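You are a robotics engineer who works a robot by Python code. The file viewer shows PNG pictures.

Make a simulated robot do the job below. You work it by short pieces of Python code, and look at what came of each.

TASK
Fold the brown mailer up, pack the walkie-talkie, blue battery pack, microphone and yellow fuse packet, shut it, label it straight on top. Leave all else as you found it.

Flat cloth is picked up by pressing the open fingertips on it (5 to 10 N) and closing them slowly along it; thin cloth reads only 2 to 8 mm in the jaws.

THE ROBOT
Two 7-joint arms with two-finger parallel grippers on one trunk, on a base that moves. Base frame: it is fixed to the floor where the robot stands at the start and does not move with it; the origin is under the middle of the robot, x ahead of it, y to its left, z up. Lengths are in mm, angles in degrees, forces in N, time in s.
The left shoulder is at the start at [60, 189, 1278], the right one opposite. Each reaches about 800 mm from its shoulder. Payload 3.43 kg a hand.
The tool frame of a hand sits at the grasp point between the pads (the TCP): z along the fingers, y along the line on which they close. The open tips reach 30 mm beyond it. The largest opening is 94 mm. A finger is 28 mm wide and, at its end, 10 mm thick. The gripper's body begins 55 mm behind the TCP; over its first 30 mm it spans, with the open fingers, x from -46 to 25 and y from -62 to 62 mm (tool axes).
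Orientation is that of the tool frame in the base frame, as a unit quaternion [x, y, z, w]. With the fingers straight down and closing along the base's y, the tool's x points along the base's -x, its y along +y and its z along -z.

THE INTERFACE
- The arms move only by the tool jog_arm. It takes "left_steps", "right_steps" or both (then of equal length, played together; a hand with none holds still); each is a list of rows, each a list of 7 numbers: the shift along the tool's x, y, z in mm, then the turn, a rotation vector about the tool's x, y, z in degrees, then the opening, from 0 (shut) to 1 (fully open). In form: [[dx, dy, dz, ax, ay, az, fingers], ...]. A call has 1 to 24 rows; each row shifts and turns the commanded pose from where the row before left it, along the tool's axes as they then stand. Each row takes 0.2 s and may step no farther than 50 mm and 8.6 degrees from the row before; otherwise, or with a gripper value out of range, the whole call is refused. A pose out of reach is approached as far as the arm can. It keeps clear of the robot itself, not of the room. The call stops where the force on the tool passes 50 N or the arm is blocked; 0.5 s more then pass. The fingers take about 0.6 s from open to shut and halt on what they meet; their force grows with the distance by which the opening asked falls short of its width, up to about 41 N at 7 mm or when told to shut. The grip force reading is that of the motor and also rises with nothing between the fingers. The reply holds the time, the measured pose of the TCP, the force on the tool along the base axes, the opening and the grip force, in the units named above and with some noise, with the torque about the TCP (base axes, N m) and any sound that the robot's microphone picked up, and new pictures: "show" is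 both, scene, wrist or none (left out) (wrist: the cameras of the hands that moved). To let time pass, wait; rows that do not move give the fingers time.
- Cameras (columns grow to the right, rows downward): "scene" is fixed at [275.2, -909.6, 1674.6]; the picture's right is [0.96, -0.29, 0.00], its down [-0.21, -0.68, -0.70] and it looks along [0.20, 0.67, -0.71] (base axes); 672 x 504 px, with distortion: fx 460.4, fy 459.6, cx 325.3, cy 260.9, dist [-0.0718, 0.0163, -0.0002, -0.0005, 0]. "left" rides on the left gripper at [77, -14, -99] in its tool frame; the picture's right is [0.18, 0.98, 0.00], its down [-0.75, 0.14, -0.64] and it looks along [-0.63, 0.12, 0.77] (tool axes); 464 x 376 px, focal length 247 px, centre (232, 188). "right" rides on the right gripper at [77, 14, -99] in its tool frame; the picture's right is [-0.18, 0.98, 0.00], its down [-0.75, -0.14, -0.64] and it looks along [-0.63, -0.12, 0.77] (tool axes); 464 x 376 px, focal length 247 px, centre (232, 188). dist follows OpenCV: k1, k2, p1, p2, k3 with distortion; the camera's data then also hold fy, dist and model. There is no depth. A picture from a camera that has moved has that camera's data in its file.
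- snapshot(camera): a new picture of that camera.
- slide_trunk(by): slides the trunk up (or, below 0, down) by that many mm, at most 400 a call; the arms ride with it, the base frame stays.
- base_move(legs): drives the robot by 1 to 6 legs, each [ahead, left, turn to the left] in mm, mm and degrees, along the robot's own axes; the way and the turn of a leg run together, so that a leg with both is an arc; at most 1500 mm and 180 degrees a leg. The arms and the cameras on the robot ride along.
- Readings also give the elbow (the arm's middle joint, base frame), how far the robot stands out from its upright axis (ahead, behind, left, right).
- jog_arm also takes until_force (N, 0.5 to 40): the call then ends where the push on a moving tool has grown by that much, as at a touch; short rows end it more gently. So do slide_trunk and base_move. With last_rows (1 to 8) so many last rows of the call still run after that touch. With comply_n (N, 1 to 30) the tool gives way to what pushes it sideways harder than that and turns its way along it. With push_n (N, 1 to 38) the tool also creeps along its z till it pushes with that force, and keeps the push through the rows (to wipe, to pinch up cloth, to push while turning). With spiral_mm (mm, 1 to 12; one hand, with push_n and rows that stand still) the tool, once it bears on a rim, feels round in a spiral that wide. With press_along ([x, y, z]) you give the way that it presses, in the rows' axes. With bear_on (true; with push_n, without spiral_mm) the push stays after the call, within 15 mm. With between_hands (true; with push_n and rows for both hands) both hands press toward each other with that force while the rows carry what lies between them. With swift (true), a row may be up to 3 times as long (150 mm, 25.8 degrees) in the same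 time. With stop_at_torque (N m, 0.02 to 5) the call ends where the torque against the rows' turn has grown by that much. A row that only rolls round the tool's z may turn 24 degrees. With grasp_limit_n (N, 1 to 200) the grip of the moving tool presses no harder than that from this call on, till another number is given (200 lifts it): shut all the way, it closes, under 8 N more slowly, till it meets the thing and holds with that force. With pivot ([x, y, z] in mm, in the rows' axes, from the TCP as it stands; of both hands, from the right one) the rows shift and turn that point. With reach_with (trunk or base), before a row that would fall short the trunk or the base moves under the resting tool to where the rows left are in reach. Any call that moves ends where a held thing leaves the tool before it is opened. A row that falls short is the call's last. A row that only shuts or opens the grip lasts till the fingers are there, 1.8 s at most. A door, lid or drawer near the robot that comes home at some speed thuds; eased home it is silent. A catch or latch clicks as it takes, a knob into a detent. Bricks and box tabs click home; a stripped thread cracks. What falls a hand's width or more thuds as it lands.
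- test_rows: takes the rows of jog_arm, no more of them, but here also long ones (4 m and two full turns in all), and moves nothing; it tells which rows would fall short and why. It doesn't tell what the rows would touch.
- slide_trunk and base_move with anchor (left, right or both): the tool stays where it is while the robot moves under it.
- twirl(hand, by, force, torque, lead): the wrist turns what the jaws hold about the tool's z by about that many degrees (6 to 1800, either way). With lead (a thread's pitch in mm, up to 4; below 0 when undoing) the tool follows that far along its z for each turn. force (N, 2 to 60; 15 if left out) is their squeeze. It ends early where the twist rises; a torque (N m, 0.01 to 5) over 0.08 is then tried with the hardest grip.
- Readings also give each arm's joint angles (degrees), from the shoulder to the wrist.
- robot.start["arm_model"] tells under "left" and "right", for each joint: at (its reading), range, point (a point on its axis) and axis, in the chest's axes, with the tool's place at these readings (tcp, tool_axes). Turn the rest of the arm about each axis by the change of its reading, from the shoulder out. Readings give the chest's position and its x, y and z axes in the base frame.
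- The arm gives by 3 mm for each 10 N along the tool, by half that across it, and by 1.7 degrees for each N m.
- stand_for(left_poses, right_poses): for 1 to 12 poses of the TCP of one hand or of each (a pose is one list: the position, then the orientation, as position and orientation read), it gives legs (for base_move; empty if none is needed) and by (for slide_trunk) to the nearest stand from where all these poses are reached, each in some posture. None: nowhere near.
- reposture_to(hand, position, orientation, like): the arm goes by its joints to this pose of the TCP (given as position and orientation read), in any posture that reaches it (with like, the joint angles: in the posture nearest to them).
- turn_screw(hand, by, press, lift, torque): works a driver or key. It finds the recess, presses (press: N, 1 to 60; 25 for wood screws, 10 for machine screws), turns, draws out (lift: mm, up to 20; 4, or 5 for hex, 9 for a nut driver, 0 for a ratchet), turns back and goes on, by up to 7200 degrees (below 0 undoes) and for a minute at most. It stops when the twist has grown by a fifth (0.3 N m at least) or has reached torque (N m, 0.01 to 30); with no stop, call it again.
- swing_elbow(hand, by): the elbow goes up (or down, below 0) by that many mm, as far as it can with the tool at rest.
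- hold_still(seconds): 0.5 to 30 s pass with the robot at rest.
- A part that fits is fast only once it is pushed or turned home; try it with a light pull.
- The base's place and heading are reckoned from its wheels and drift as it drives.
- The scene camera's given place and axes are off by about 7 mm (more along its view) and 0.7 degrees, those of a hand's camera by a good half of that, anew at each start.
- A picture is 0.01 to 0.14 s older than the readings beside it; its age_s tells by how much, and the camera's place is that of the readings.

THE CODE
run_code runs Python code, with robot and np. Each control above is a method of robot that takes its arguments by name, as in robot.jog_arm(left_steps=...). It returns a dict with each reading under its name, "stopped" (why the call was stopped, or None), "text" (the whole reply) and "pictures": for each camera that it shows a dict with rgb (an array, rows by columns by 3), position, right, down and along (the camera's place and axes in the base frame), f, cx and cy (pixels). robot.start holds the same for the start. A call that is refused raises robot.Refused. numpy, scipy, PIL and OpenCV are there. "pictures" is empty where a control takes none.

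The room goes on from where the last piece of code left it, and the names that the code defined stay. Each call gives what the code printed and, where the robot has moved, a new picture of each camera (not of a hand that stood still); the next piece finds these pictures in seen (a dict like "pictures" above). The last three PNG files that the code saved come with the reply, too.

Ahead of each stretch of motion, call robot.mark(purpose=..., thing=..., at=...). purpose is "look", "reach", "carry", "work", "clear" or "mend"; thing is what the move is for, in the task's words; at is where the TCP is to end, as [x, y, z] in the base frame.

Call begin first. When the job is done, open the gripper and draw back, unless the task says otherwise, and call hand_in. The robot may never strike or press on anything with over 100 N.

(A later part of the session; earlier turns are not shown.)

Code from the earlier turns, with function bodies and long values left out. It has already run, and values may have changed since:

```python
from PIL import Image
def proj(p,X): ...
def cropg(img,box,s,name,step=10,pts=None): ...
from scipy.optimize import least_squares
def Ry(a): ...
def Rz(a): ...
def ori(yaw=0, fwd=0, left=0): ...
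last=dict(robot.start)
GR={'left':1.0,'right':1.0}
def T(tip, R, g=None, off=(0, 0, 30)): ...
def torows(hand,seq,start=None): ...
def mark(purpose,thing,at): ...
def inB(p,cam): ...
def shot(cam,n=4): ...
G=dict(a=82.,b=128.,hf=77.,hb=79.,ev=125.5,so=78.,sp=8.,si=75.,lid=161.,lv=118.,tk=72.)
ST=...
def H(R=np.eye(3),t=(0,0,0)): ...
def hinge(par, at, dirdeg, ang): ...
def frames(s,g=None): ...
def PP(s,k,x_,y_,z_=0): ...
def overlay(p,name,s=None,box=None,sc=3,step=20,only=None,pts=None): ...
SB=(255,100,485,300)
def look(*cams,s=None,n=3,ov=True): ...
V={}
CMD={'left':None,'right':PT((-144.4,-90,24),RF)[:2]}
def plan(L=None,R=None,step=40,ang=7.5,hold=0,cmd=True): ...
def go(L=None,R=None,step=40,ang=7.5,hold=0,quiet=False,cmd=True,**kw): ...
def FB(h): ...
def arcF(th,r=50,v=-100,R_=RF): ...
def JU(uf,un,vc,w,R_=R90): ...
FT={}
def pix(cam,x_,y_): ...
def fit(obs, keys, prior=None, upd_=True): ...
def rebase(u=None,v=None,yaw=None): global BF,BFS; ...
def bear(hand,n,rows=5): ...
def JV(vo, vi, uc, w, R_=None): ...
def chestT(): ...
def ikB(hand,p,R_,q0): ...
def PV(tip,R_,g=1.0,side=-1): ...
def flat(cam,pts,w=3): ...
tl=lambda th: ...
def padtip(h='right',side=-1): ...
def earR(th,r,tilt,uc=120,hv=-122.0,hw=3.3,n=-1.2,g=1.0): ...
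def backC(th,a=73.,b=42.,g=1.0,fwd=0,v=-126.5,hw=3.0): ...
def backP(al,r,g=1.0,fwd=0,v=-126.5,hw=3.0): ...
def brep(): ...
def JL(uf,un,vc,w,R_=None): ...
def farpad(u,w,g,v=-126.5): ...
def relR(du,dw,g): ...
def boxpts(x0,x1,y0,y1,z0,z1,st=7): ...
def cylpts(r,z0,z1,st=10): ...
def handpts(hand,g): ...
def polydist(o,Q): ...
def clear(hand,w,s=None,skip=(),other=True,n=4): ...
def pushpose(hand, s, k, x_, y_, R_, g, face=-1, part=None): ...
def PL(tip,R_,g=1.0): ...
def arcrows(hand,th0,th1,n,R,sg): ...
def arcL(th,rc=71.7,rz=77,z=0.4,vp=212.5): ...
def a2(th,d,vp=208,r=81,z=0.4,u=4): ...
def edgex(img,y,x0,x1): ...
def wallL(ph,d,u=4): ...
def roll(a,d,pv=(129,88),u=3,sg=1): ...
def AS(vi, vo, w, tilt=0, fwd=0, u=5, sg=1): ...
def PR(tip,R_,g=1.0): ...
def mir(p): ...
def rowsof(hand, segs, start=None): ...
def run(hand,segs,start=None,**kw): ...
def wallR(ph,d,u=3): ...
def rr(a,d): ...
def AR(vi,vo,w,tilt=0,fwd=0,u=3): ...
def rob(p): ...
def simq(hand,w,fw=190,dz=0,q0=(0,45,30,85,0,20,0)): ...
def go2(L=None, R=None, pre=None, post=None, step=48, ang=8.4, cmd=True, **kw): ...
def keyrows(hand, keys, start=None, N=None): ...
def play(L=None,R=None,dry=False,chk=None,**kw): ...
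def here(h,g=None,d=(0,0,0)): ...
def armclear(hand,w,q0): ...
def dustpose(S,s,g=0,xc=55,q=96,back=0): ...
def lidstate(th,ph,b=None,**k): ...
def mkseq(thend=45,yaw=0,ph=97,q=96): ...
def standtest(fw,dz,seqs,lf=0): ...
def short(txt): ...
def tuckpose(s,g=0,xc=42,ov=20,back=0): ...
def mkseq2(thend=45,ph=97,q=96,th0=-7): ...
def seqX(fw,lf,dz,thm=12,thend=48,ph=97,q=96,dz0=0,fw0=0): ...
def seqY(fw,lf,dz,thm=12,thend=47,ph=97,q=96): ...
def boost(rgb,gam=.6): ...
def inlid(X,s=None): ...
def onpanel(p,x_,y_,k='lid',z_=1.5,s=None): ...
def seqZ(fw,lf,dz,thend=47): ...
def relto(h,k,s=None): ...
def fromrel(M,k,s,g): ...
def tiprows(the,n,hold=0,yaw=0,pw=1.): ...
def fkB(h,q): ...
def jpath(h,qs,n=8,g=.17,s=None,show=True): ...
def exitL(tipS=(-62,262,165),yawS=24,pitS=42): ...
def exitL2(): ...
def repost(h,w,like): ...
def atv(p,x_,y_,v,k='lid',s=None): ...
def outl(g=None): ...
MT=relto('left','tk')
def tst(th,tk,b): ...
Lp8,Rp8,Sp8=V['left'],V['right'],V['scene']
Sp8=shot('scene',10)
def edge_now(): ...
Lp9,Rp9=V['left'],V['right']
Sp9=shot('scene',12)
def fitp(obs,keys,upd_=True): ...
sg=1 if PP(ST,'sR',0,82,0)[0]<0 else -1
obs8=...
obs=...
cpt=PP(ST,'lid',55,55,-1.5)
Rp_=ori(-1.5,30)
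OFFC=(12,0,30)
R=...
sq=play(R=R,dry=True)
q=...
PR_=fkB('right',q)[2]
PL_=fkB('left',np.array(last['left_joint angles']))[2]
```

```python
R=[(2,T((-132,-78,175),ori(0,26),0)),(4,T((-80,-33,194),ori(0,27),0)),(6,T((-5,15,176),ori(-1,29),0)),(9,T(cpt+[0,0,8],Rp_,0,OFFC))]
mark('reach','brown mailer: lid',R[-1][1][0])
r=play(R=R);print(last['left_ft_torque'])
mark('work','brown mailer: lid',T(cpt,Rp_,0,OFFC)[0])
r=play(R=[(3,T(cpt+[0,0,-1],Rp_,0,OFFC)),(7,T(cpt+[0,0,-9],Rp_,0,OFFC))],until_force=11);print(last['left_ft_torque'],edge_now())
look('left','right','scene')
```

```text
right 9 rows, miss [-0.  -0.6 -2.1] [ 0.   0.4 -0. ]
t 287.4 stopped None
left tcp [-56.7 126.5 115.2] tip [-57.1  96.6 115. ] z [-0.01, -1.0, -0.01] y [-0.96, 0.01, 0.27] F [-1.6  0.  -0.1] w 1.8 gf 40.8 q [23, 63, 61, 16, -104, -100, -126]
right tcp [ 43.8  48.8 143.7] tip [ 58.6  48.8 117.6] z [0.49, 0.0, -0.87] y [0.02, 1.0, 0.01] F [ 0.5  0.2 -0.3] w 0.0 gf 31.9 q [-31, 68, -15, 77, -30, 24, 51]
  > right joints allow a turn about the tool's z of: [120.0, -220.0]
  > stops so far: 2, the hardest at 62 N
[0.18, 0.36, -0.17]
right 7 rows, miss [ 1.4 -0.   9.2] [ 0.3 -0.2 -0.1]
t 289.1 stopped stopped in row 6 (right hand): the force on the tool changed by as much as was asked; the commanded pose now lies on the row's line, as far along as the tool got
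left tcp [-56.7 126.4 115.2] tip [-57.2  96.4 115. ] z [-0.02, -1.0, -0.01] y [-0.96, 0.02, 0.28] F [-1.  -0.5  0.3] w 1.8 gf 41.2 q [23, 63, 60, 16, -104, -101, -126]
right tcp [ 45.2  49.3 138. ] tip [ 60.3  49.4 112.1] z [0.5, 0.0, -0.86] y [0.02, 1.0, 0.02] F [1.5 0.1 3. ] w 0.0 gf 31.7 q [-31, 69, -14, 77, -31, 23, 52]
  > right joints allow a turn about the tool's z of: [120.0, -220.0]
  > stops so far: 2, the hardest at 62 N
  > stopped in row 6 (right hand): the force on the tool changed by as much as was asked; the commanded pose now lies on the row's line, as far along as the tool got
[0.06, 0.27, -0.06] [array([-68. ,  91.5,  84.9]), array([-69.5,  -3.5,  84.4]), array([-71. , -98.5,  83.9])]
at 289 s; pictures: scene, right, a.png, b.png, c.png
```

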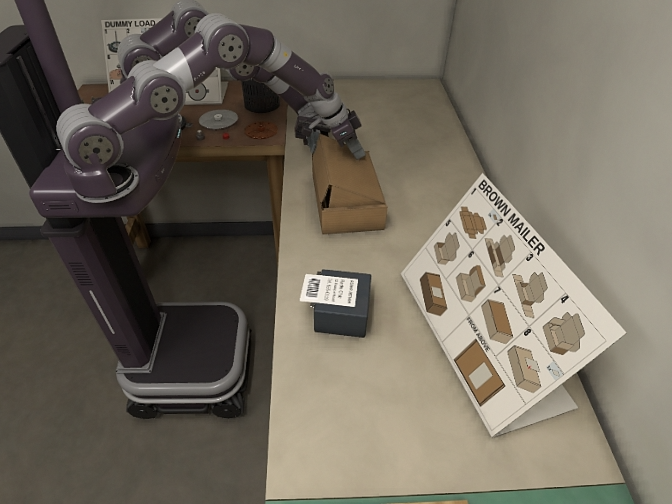

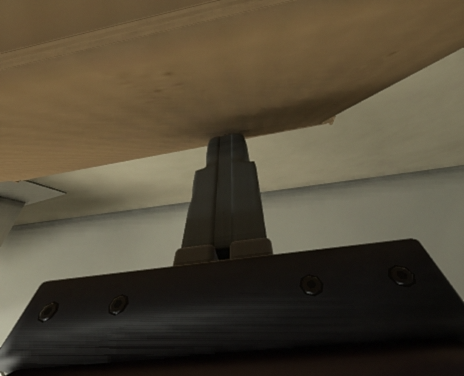

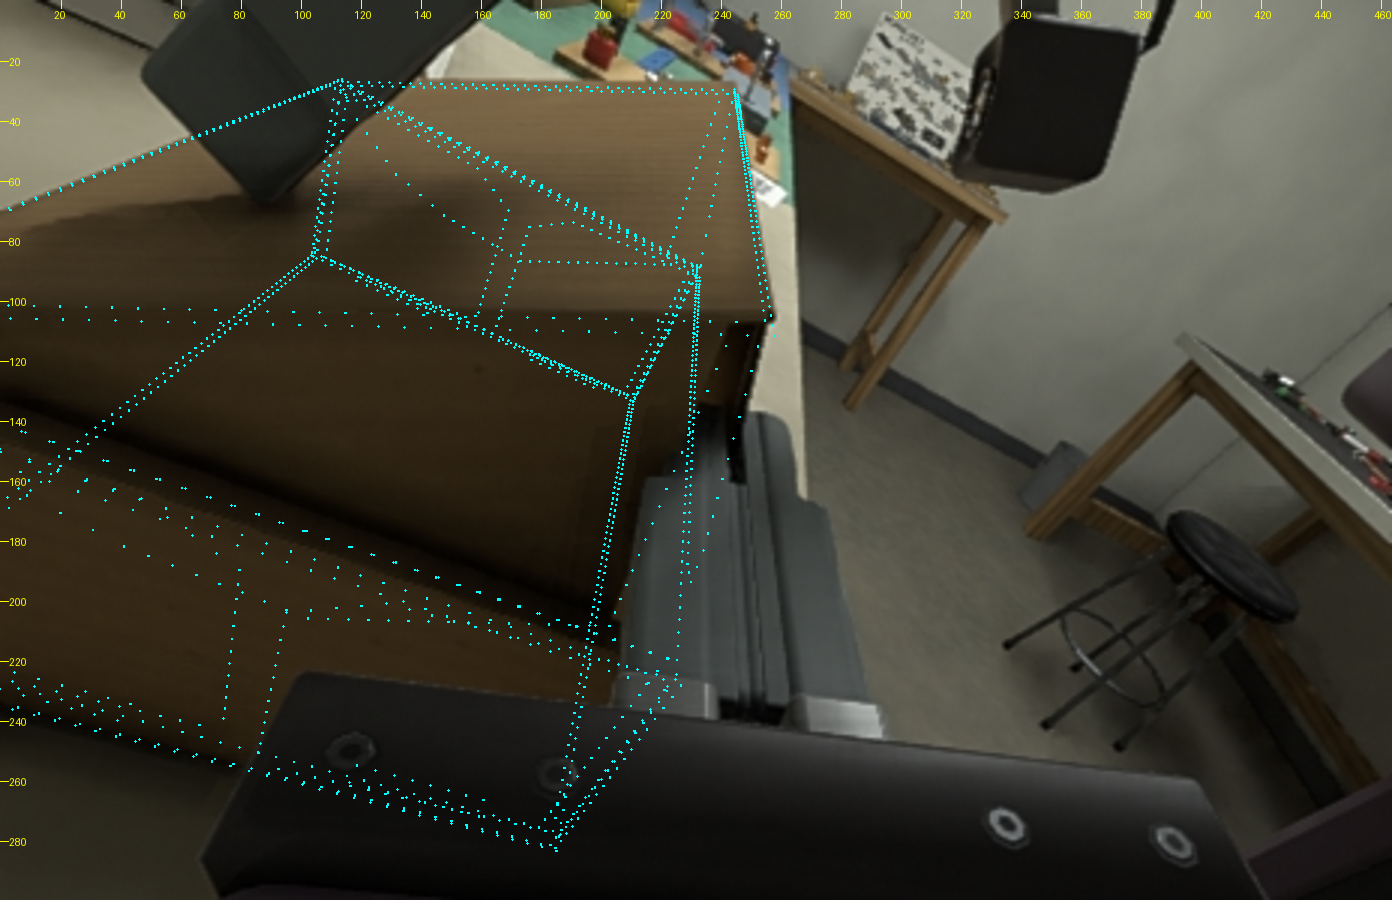

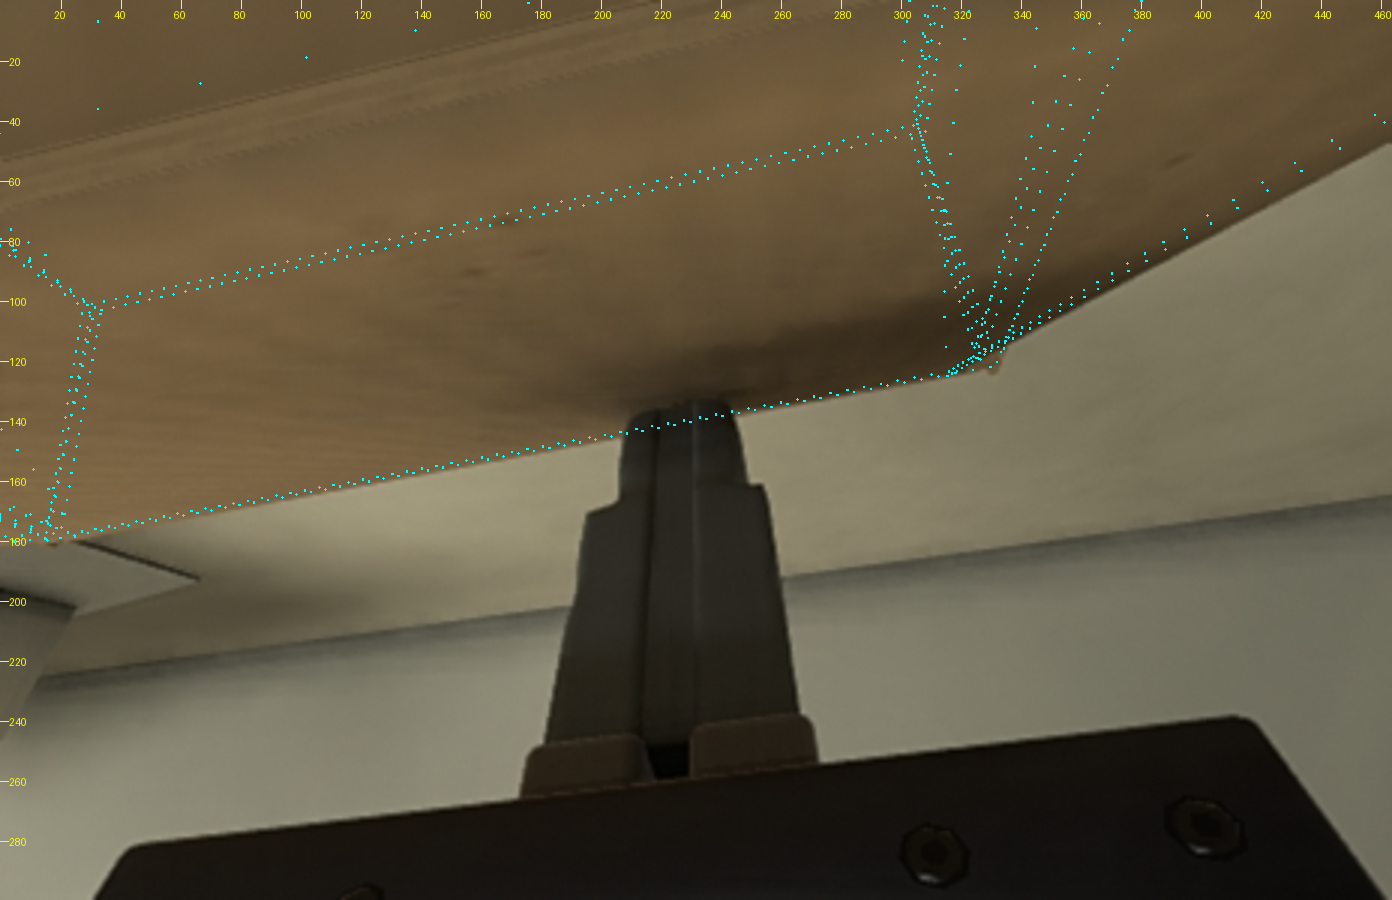

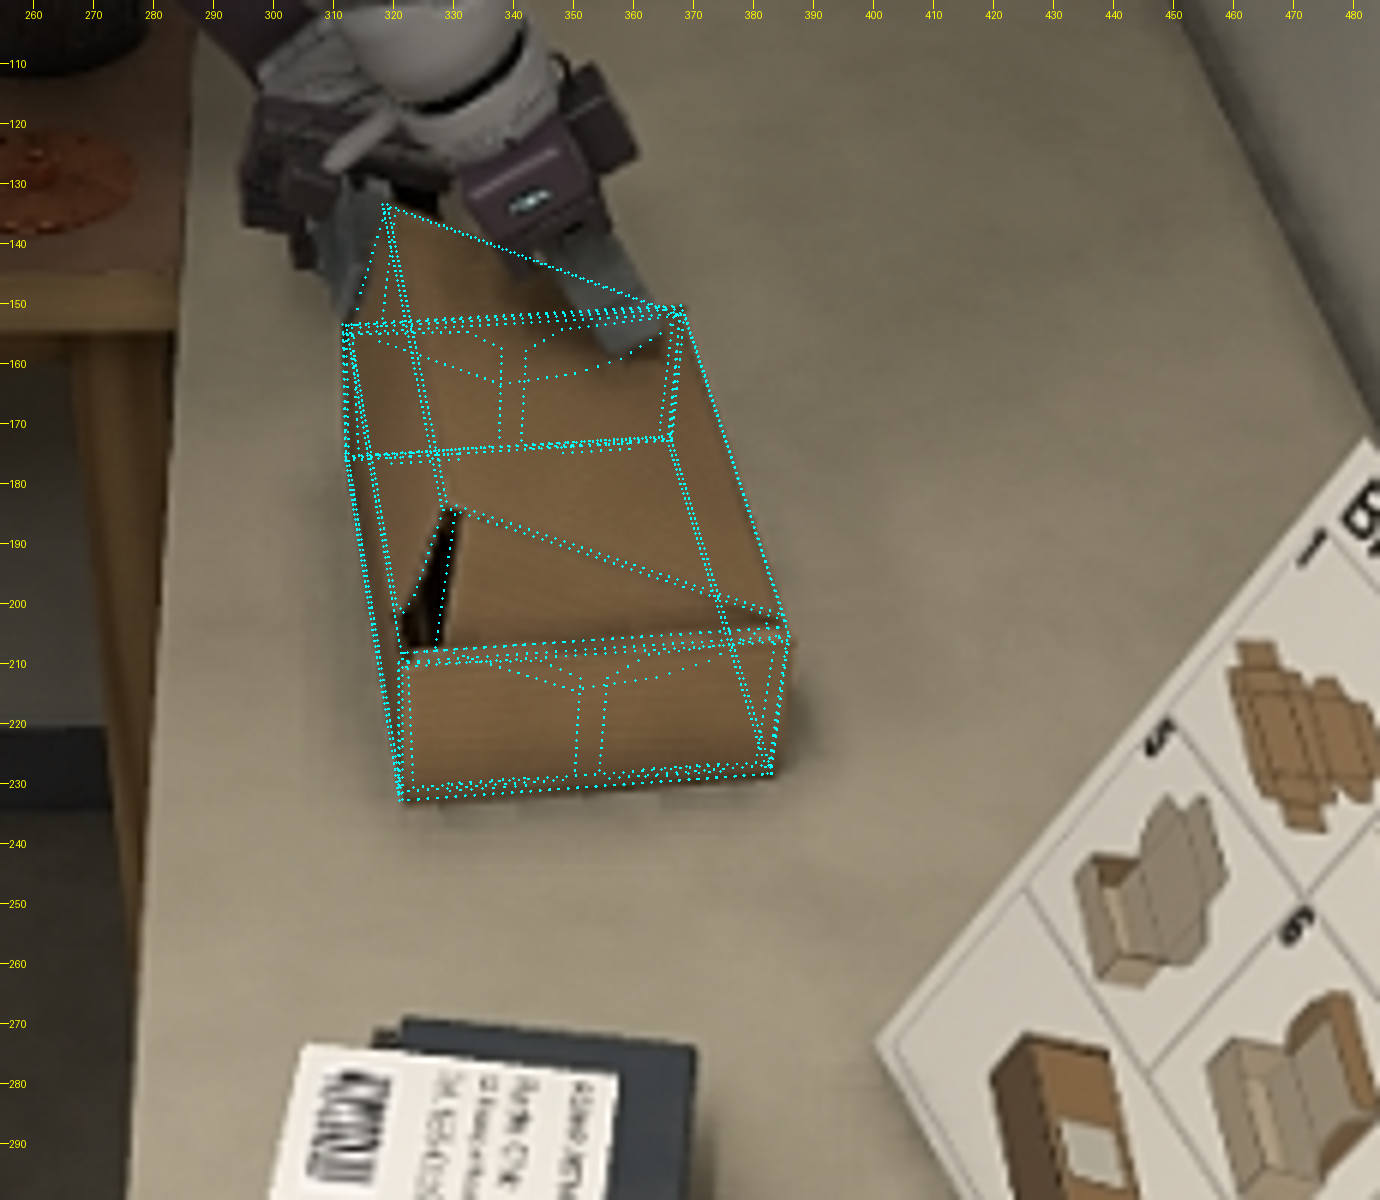

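```python
CMD['left']=CMD['right']=None
L=[(2,here('left',0,(0,0,1))),(5,here('left',0,(8,0,1)))]
R=[(2,here('right',0,(1.5,0,-5))),(5,here('right',0,(10,0,-5.5)))]
mark('work','brown mailer: tuck flap',L[-1][1][0])
r=play(L,R);print(last['left_ft_torque'],edge_now())
Sp10=shot('scene',12);Lp10=shot('left');Rp10=shot('right')
ims=[]
for S_ in (Sp9,Sp10):
    cropg(boost(S_['rgb'],.6),(300,140,395,240),8,'c.png',5);ims.append(Image.open('c.png').copy())
im=Image.new('RGB',(ims[0].width*2,ims[0].height));im.paste(ims[0],(0,0));im.paste(ims[1],(ims[0].width,0));im.save('c.png')
overlay(Lp10,'a.png',None,(0,0,464,300),3,20);overlay(Rp10,'b.png',None,(0,0,464,300),3,20)
```

```text
left 5 rows, miss [-3.2  0.2 -2.4] [-0.  -0.1 -0.3]
right 5 rows, miss [-1.8 -0.9  3.8] [-0.4  0.3  0.2]
t 290.4 stopped None
left tcp [-51.8 126.5 113.8] tip [-52.5  96.5 113.6] z [-0.02, -1.0, -0.01] y [-0.96, 0.02, 0.28] F [-7.4  0.9  0.6] w 1.8 gf 41.1 q [23, 65, 58, 16, -104, -101, -125]
right tcp [ 53.5  48.4 136.3] tip [ 68.4  48.4 110.3] z [0.5, -0.0, -0.87] y [0.02, 1.0, 0.01] F [ 3.1 -0.7  6. ] w 0.0 gf 31.9 q [-31, 71, -14, 73, -28, 26, 49]
  > left joints allow a turn about the tool's z of: [50.0, -310.0]
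  > right joints allow a turn about the tool's z of: [120.0, -220.0]
  > stops so far: 2, the hardest at 62 N
[0.1, 0.11, -0.25] [array([-63.4,  91.7,  83.5]), array([-65.4,  -3.3,  83.1]), array([-67.4, -98.2,  82.6])]
at 290 s; pictures: scene, right, left, c.png, a.png, b.png
```

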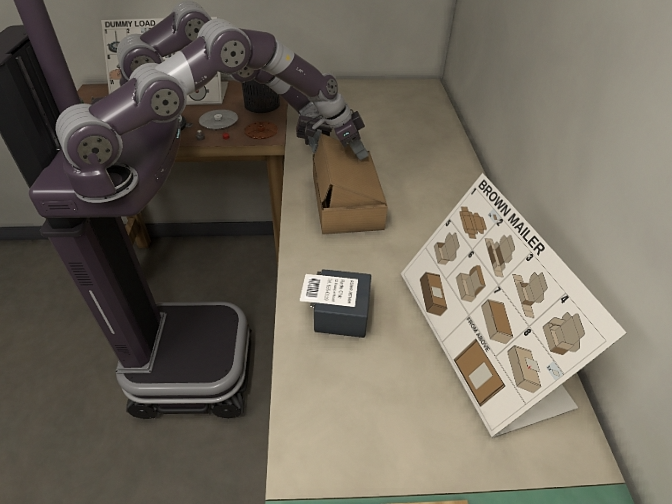

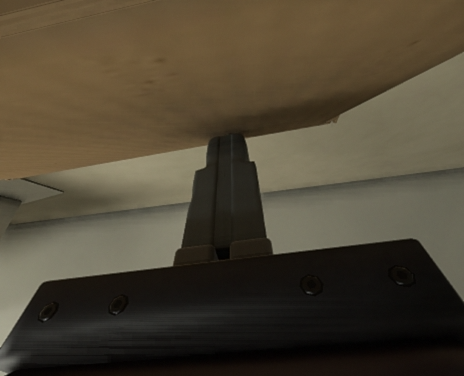

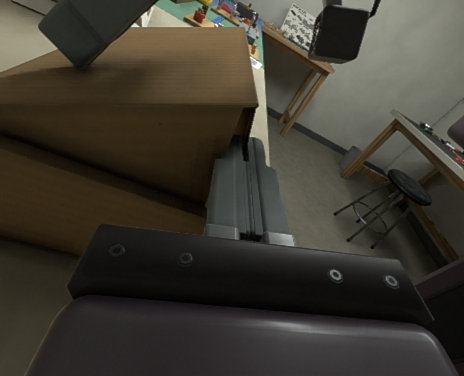

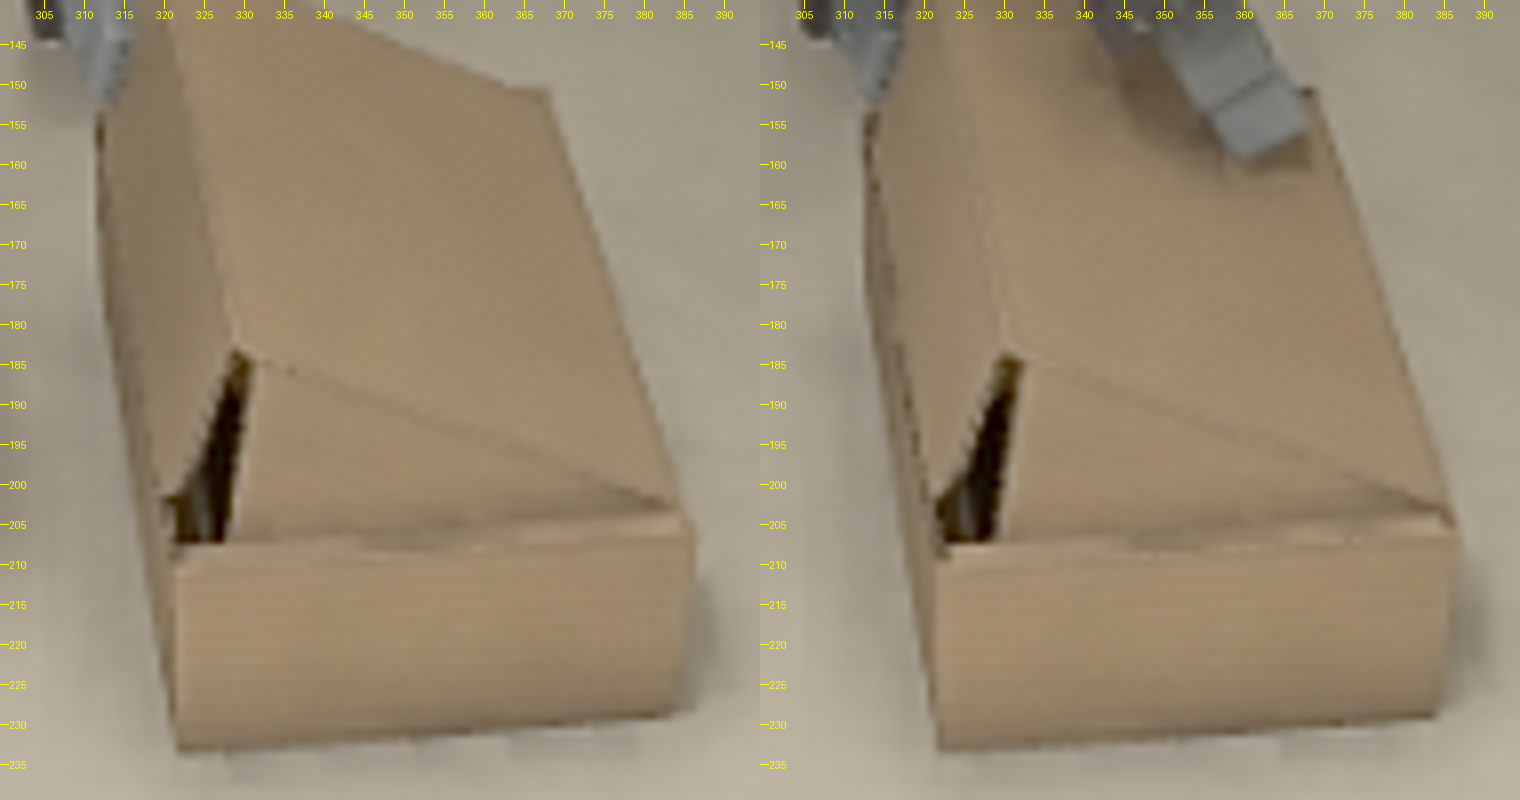

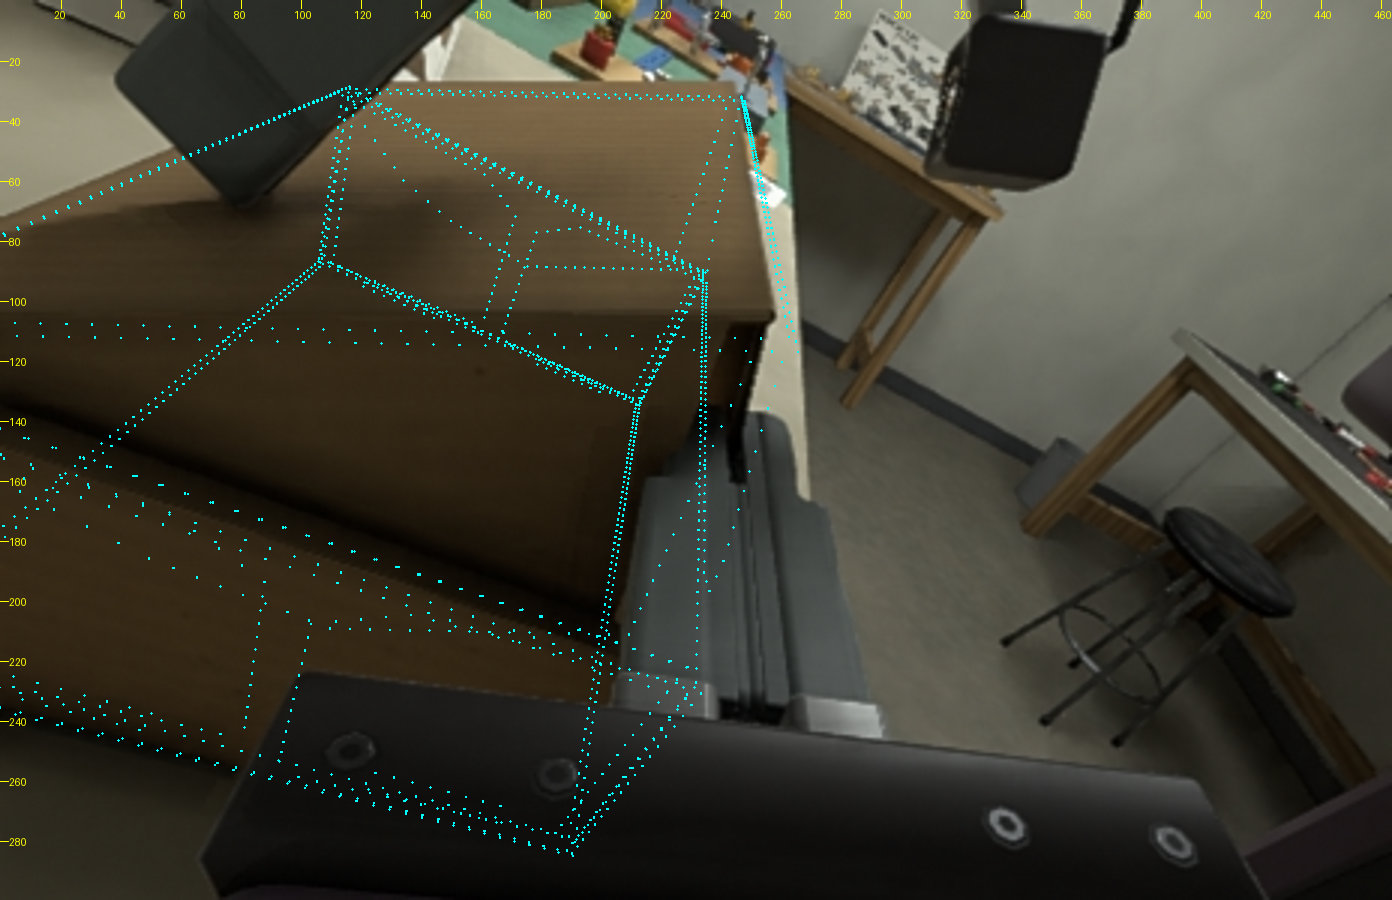

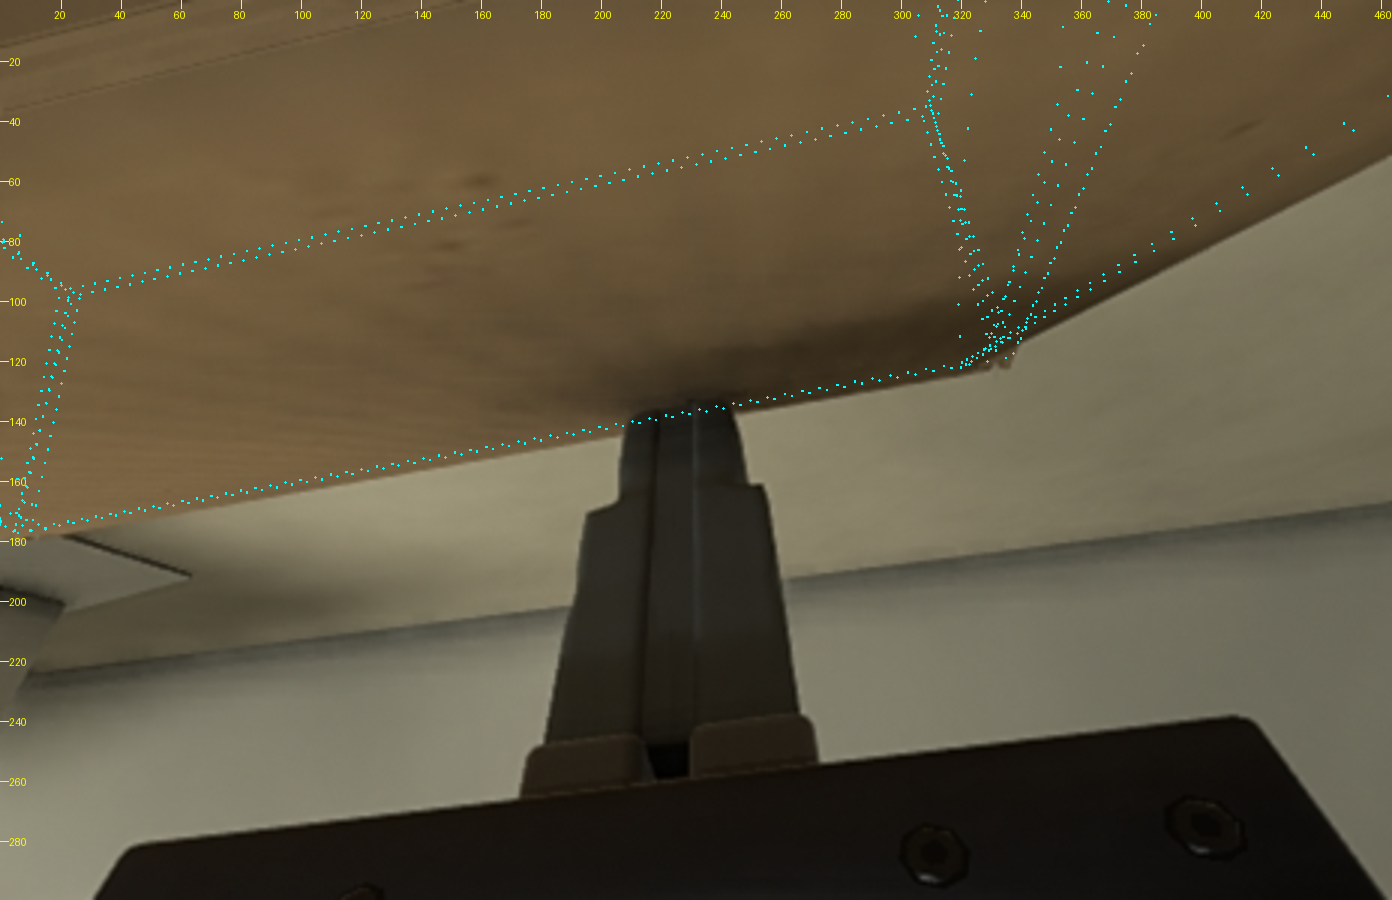

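```python
L=[(3,here('left',0,(3,0,1))),(6,here('left',0,(7.5,0,1.5)))]
R=[(3,here('right',0,(0,40,-5.5))),(6,here('right',0,(3.5,40,-6)))]
pl={h:keyrows(h,w,N=6)[0] for h,w in (('left',L),('right',R))}
txt=robot.test_rows(left_steps=pl['left'],right_steps=pl['right'])['text'];print(txt,clear('right',R[-1][1],skip=('lid',)))
def cmp2(A_,B_,box=(300,140,395,240),sc=8,name='c.png'):
    ims=[]
    for S_ in (A_,B_):
        cropg(boost(S_['rgb'],.6),box,sc,name,5);ims.append(Image.open(name).copy())
    im=Image.new('RGB',(ims[0].width*2,ims[0].height));im.paste(ims[0],(0,0));im.paste(ims[1],(ims[0].width,0));im.save(name)
if 'every row' in txt:
    r=play(L,R);print(last['left_ft_torque'],edge_now())
    Sp11=shot('scene',12);Lp11=shot('left');Rp11=shot('right')
    cmp2(Sp10,Sp11);overlay(Lp11,'a.png',None,(0,0,464,300),3,20)
```

```text
every row is in reach [(9.7, 'f+', 'dL'), (16.1, 'cam', 'tk'), (19.6, 'f-', 'dL'), (21.8, 'f+', 'iL')]
left 6 rows, miss [-3.9  0.6 -2.1] [-0.1 -0.1 -0.5]
right 6 rows, miss [ 1.3  0.9 10.4] [-0.3 -0.5  0.3]
t 292.0 stopped None
left tcp [-45.1 126.9 115.6] tip [-45.9  96.9 115.4] z [-0.03, -1.0, -0.01] y [-0.96, 0.02, 0.28] F [-13.    1.3  -0.6] w 1.8 gf 41.2 q [22, 68, 53, 19, -104, -101, -125]
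right tcp [ 60.   90.2 136.9] tip [ 75.3  90.3 111.1] z [0.51, 0.0, -0.86] y [0.02, 1.0, 0.01] F [ 7.9  0.4 14.4] w 0.0 gf 31.4 q [-35, 77, -16, 63, -27, 31, 49]
  > left joints allow a turn about the tool's z of: [50.0, -310.0]
  > right joints allow a turn about the tool's z of: [120.0, -220.0]
  > stops so far: 2, the hardest at 62 N
[0.11, 0.04, -0.24] [array([-56.7,  92.1,  85.3]), array([-58.9,  -2.9,  84.9]), array([-61.2, -97.8,  84.5])]
at 292 s; pictures: scene, right, left, c.png, a.png
```

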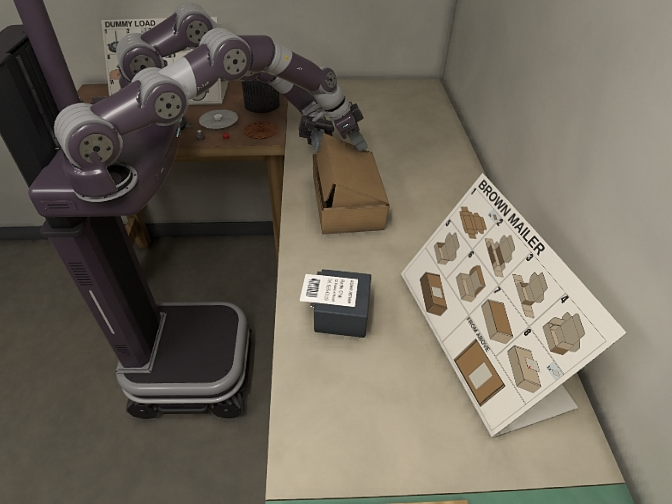

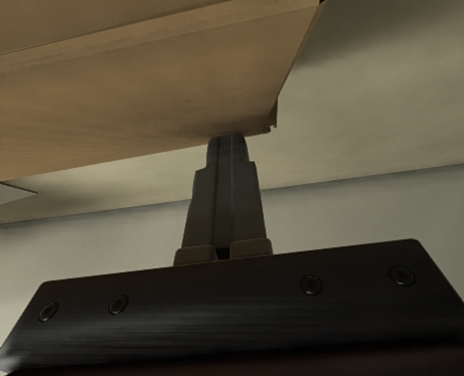

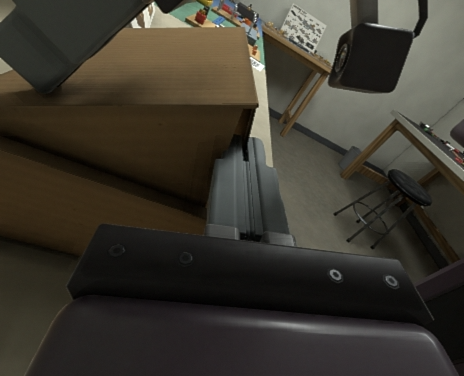

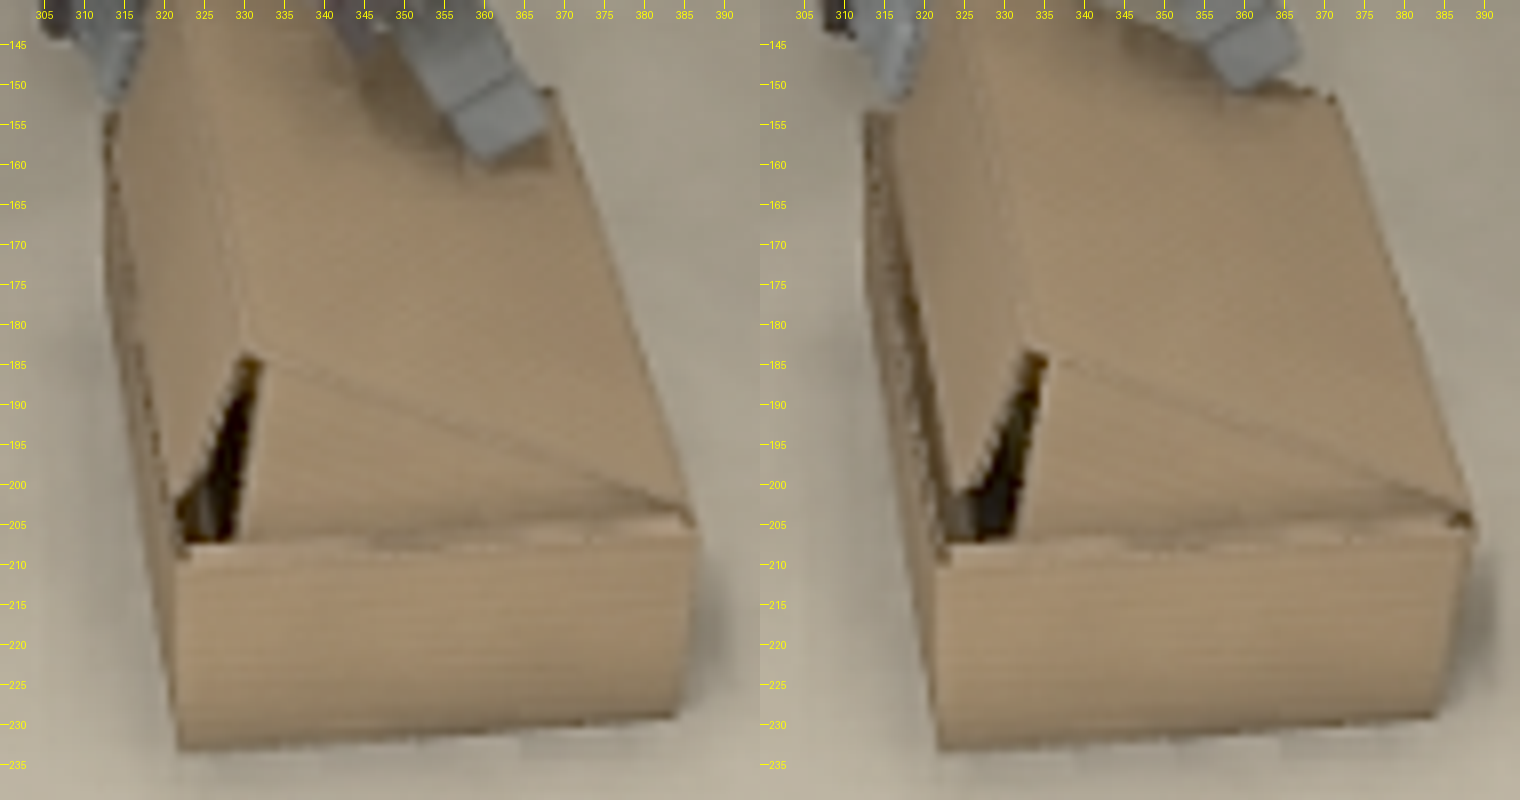

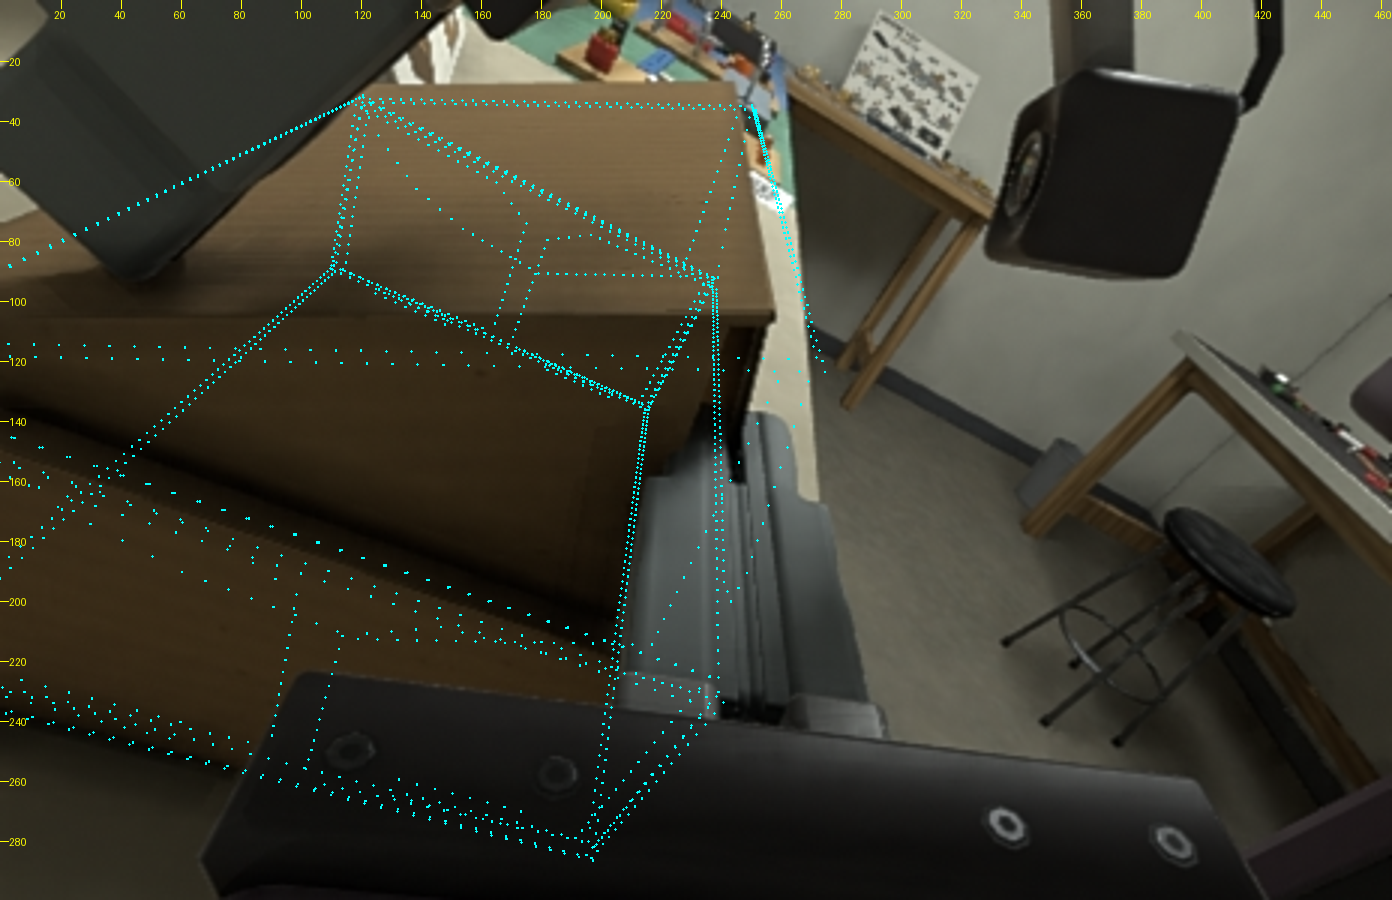

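```python
def rotabout(w,c,deg,d=(0,0,0)):
    Rm=Rz(-2)@Ry(-deg)@Rz(2);return (np.array(c)+Rm@(w[0]-np.array(c))+np.array(d,float),Rm@w[1],w[2])
hl=here('left',0);hr=here('right',0);hc=(107,97,80)
wa=rotabout(hl,hc,5.2);print(wa[0]-hl[0],wa[1][:,1])
L=[(4,wa),(6,rotabout(hl,hc,5.2,(-5.5,0,0)))]
R=[(4,here('right',0,(0,0,-2.5))),(6,here('right',0,(0,0,2.5)))]
mark('work','brown mailer: tuck flap',L[-1][1][0])
r=play(L,R);print(last['left_ft_torque'],edge_now())
Sp12=shot('scene',12);Lp12=shot('left');Rp12=shot('right')
cmp2(Sp11,Sp12);cropg(boost(Lp12['rgb'],.5),(0,0,464,300),3,'a.png',20)
```

```text
[ -2.8   0.1 -13.7] [-1.   0.   0.2]
left 6 rows, miss [-0.3  0.4  0.8] [ 0.1  0.7 -0. ]
right 6 rows, miss [-1.8  1.   3.9] [-0.3  0.2  0.3]
t 294.1 stopped None
left tcp [-49.8 126.9 104.8] tip [-50.3  96.9 104.6] z [-0.02, -1.0, -0.01] y [-0.98, 0.02, 0.2] F [-0.8  0.7 -0.9] w 1.8 gf 40.8 q [23, 68, 54, 18, -104, -100, -130]
right tcp [ 56.9  90.3 132.9] tip [ 71.9  90.4 106.9] z [0.5, 0.0, -0.87] y [0.02, 1.0, 0.01] F [3.8 0.3 8.2] w 0.0 gf 31.8 q [-35, 76, -16, 64, -27, 31, 50]
  > left joints allow a turn about the tool's z of: [40.0, -310.0]
  > right joints allow a turn about the tool's z of: [120.0, -220.0]
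  > stops so far: 2, the hardest at 62 N
[0.4, 0.41, -0.13] [array([-58.8,  92. ,  73.8]), array([-60.2,  -3. ,  73.3]), array([-61.7, -98. ,  72.8])]
at 294 s; pictures: scene, right, left, c.png, a.png
```

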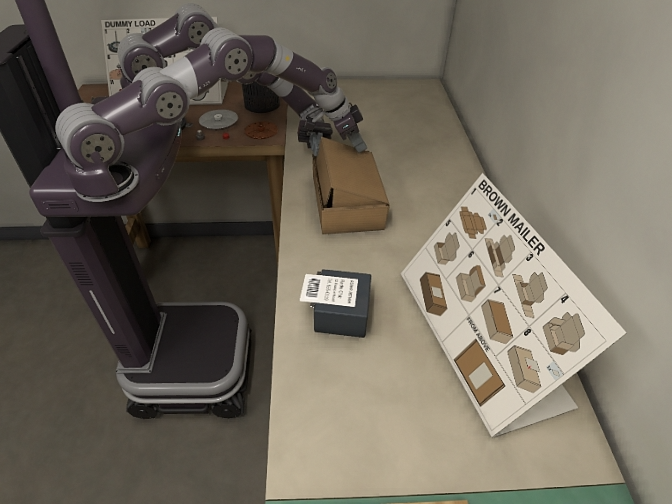

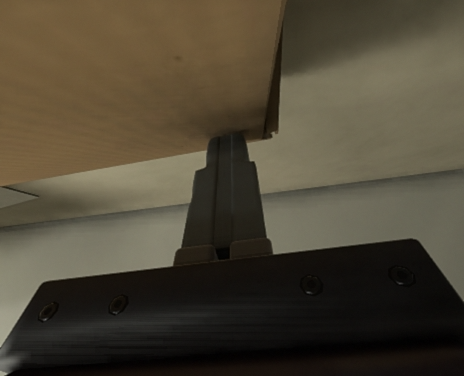

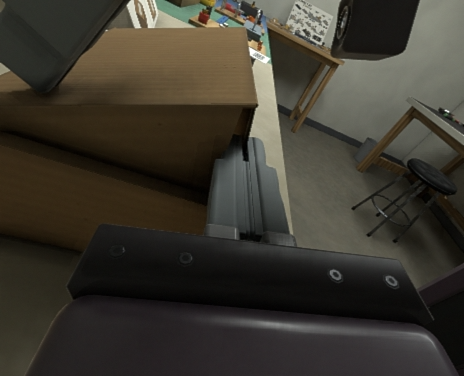

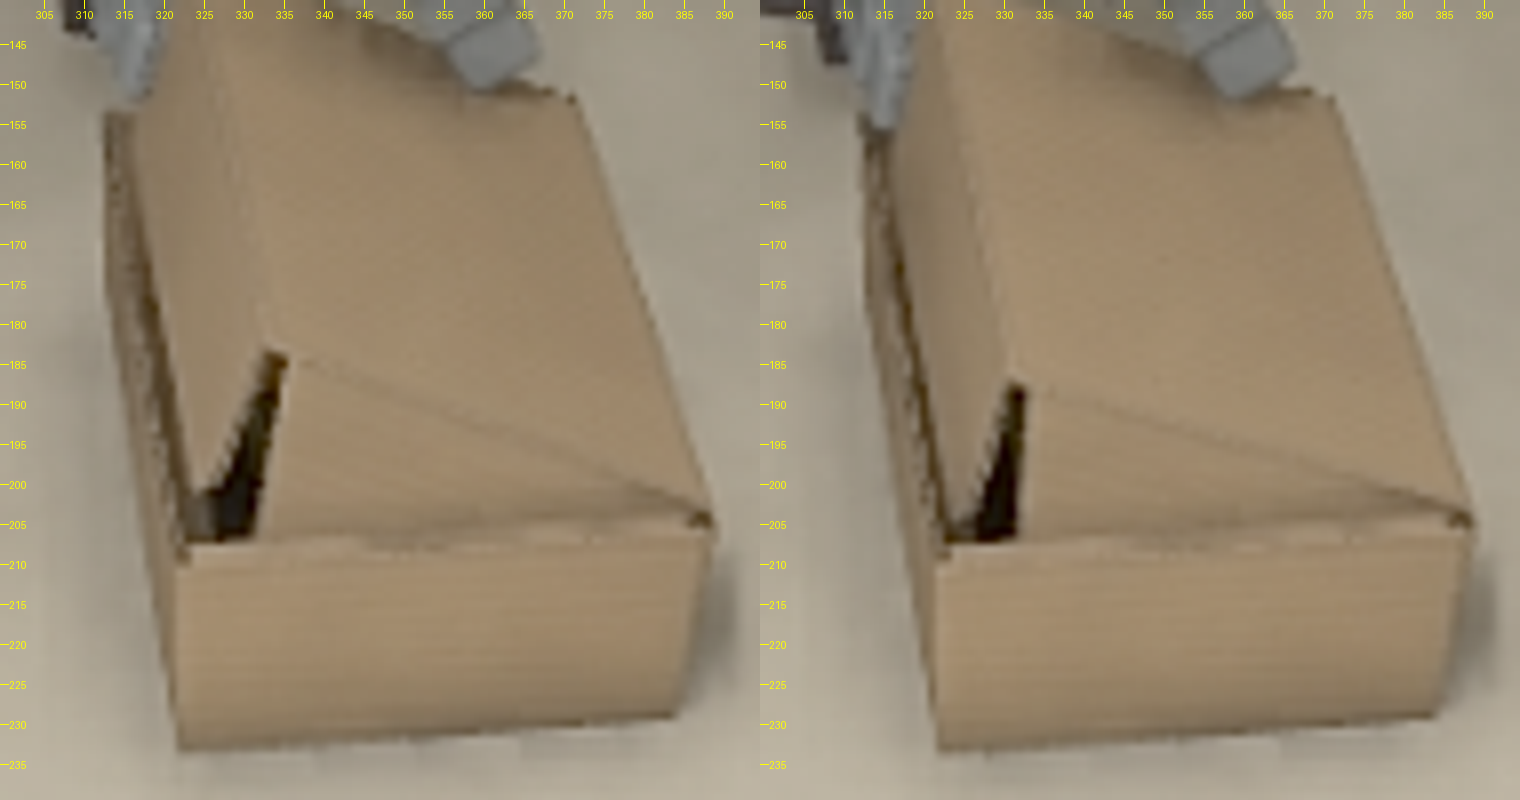

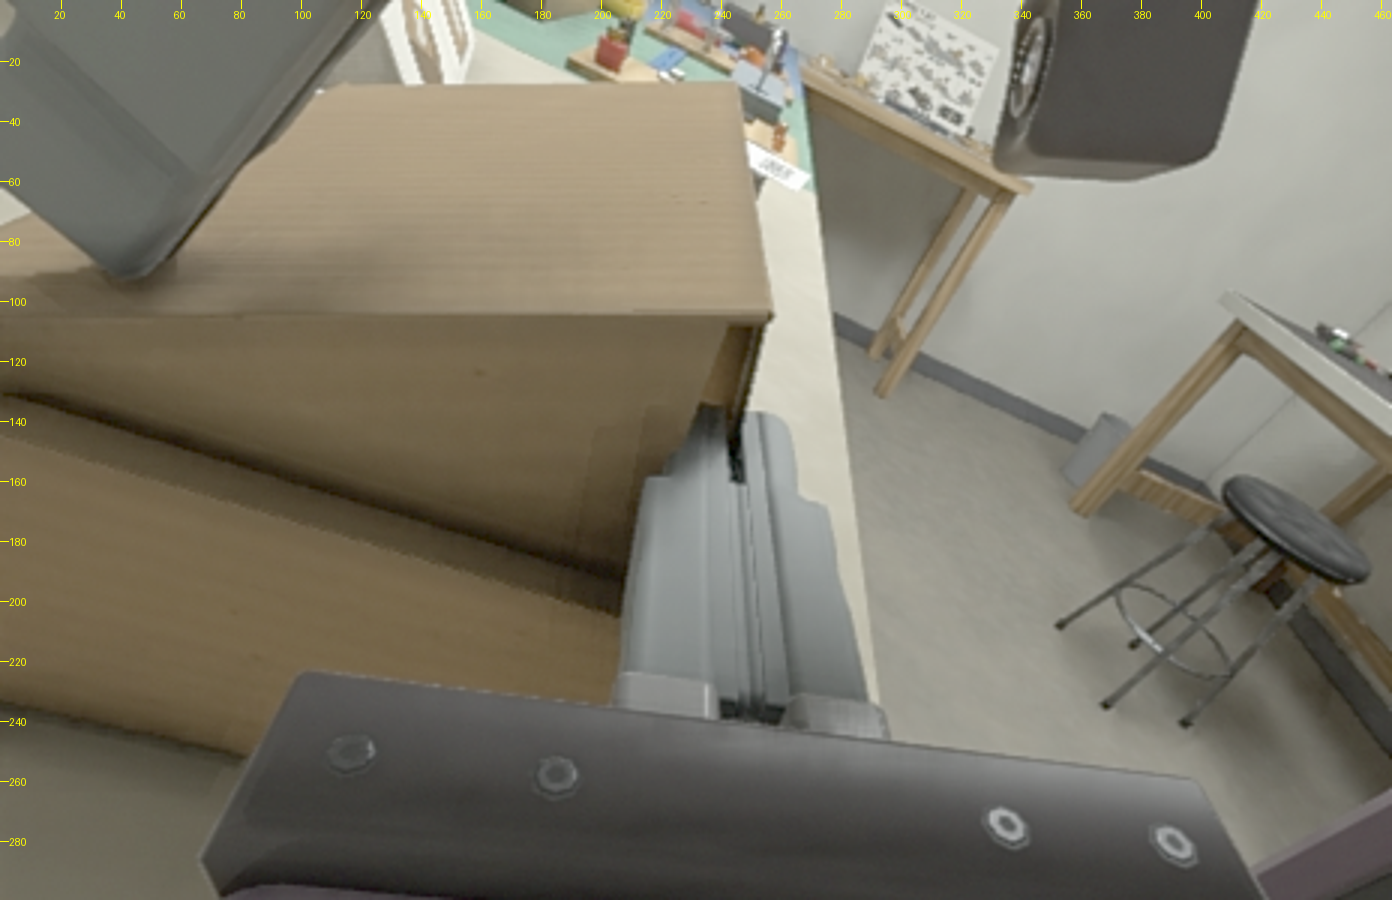

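```python
hl=here('left');yo=hl[1][:,1]
w1=(hl[0]+3.8*yo,hl[1],.10);w2=(hl[0]+4.3*yo+[0.7,22,0],hl[1],.10);w3=(hl[0]+4.3*yo+[1.5,60,8],hl[1],.10)
GR['left']=.10
mark('clear','brown mailer: tuck flap',w3[0])
r=play(L=[(1,w1),(2,w1),(4,w2),(6,w3)])
ST.update(u=14,yaw=-1.9,b=84.5,lid=69.5+5.5,tk=97)
look('left','right','scene')
```

```text
left 6 rows, miss [ 0.5  0.6 -0.7] [-0.2 -0.1 -0.1]
t 296.4 stopped None
left tcp [-51.7 187.1 112.1] tip [-52.3 157.1 112.1] z [-0.02, -1.0, -0.0] y [-0.98, 0.02, 0.19] F [-0.1 -0.  -0.1] w 9.5 gf 0.1 q [30, 72, 49, 16, -108, -106, -129]
right tcp [ 57.4  89.9 133.3] tip [ 72.5  89.9 107.4] z [0.5, -0.0, -0.86] y [0.02, 1.0, 0.01] F [3.5 0.2 7.8] w 0.0 gf 31.2 q [-35, 76, -16, 63, -27, 31, 49]
  > left joints allow a turn about the tool's z of: [40.0, -310.0]
  > stops so far: 2, the hardest at 62 N
at 296 s; pictures: scene, left, a.png, b.png, c.png
```

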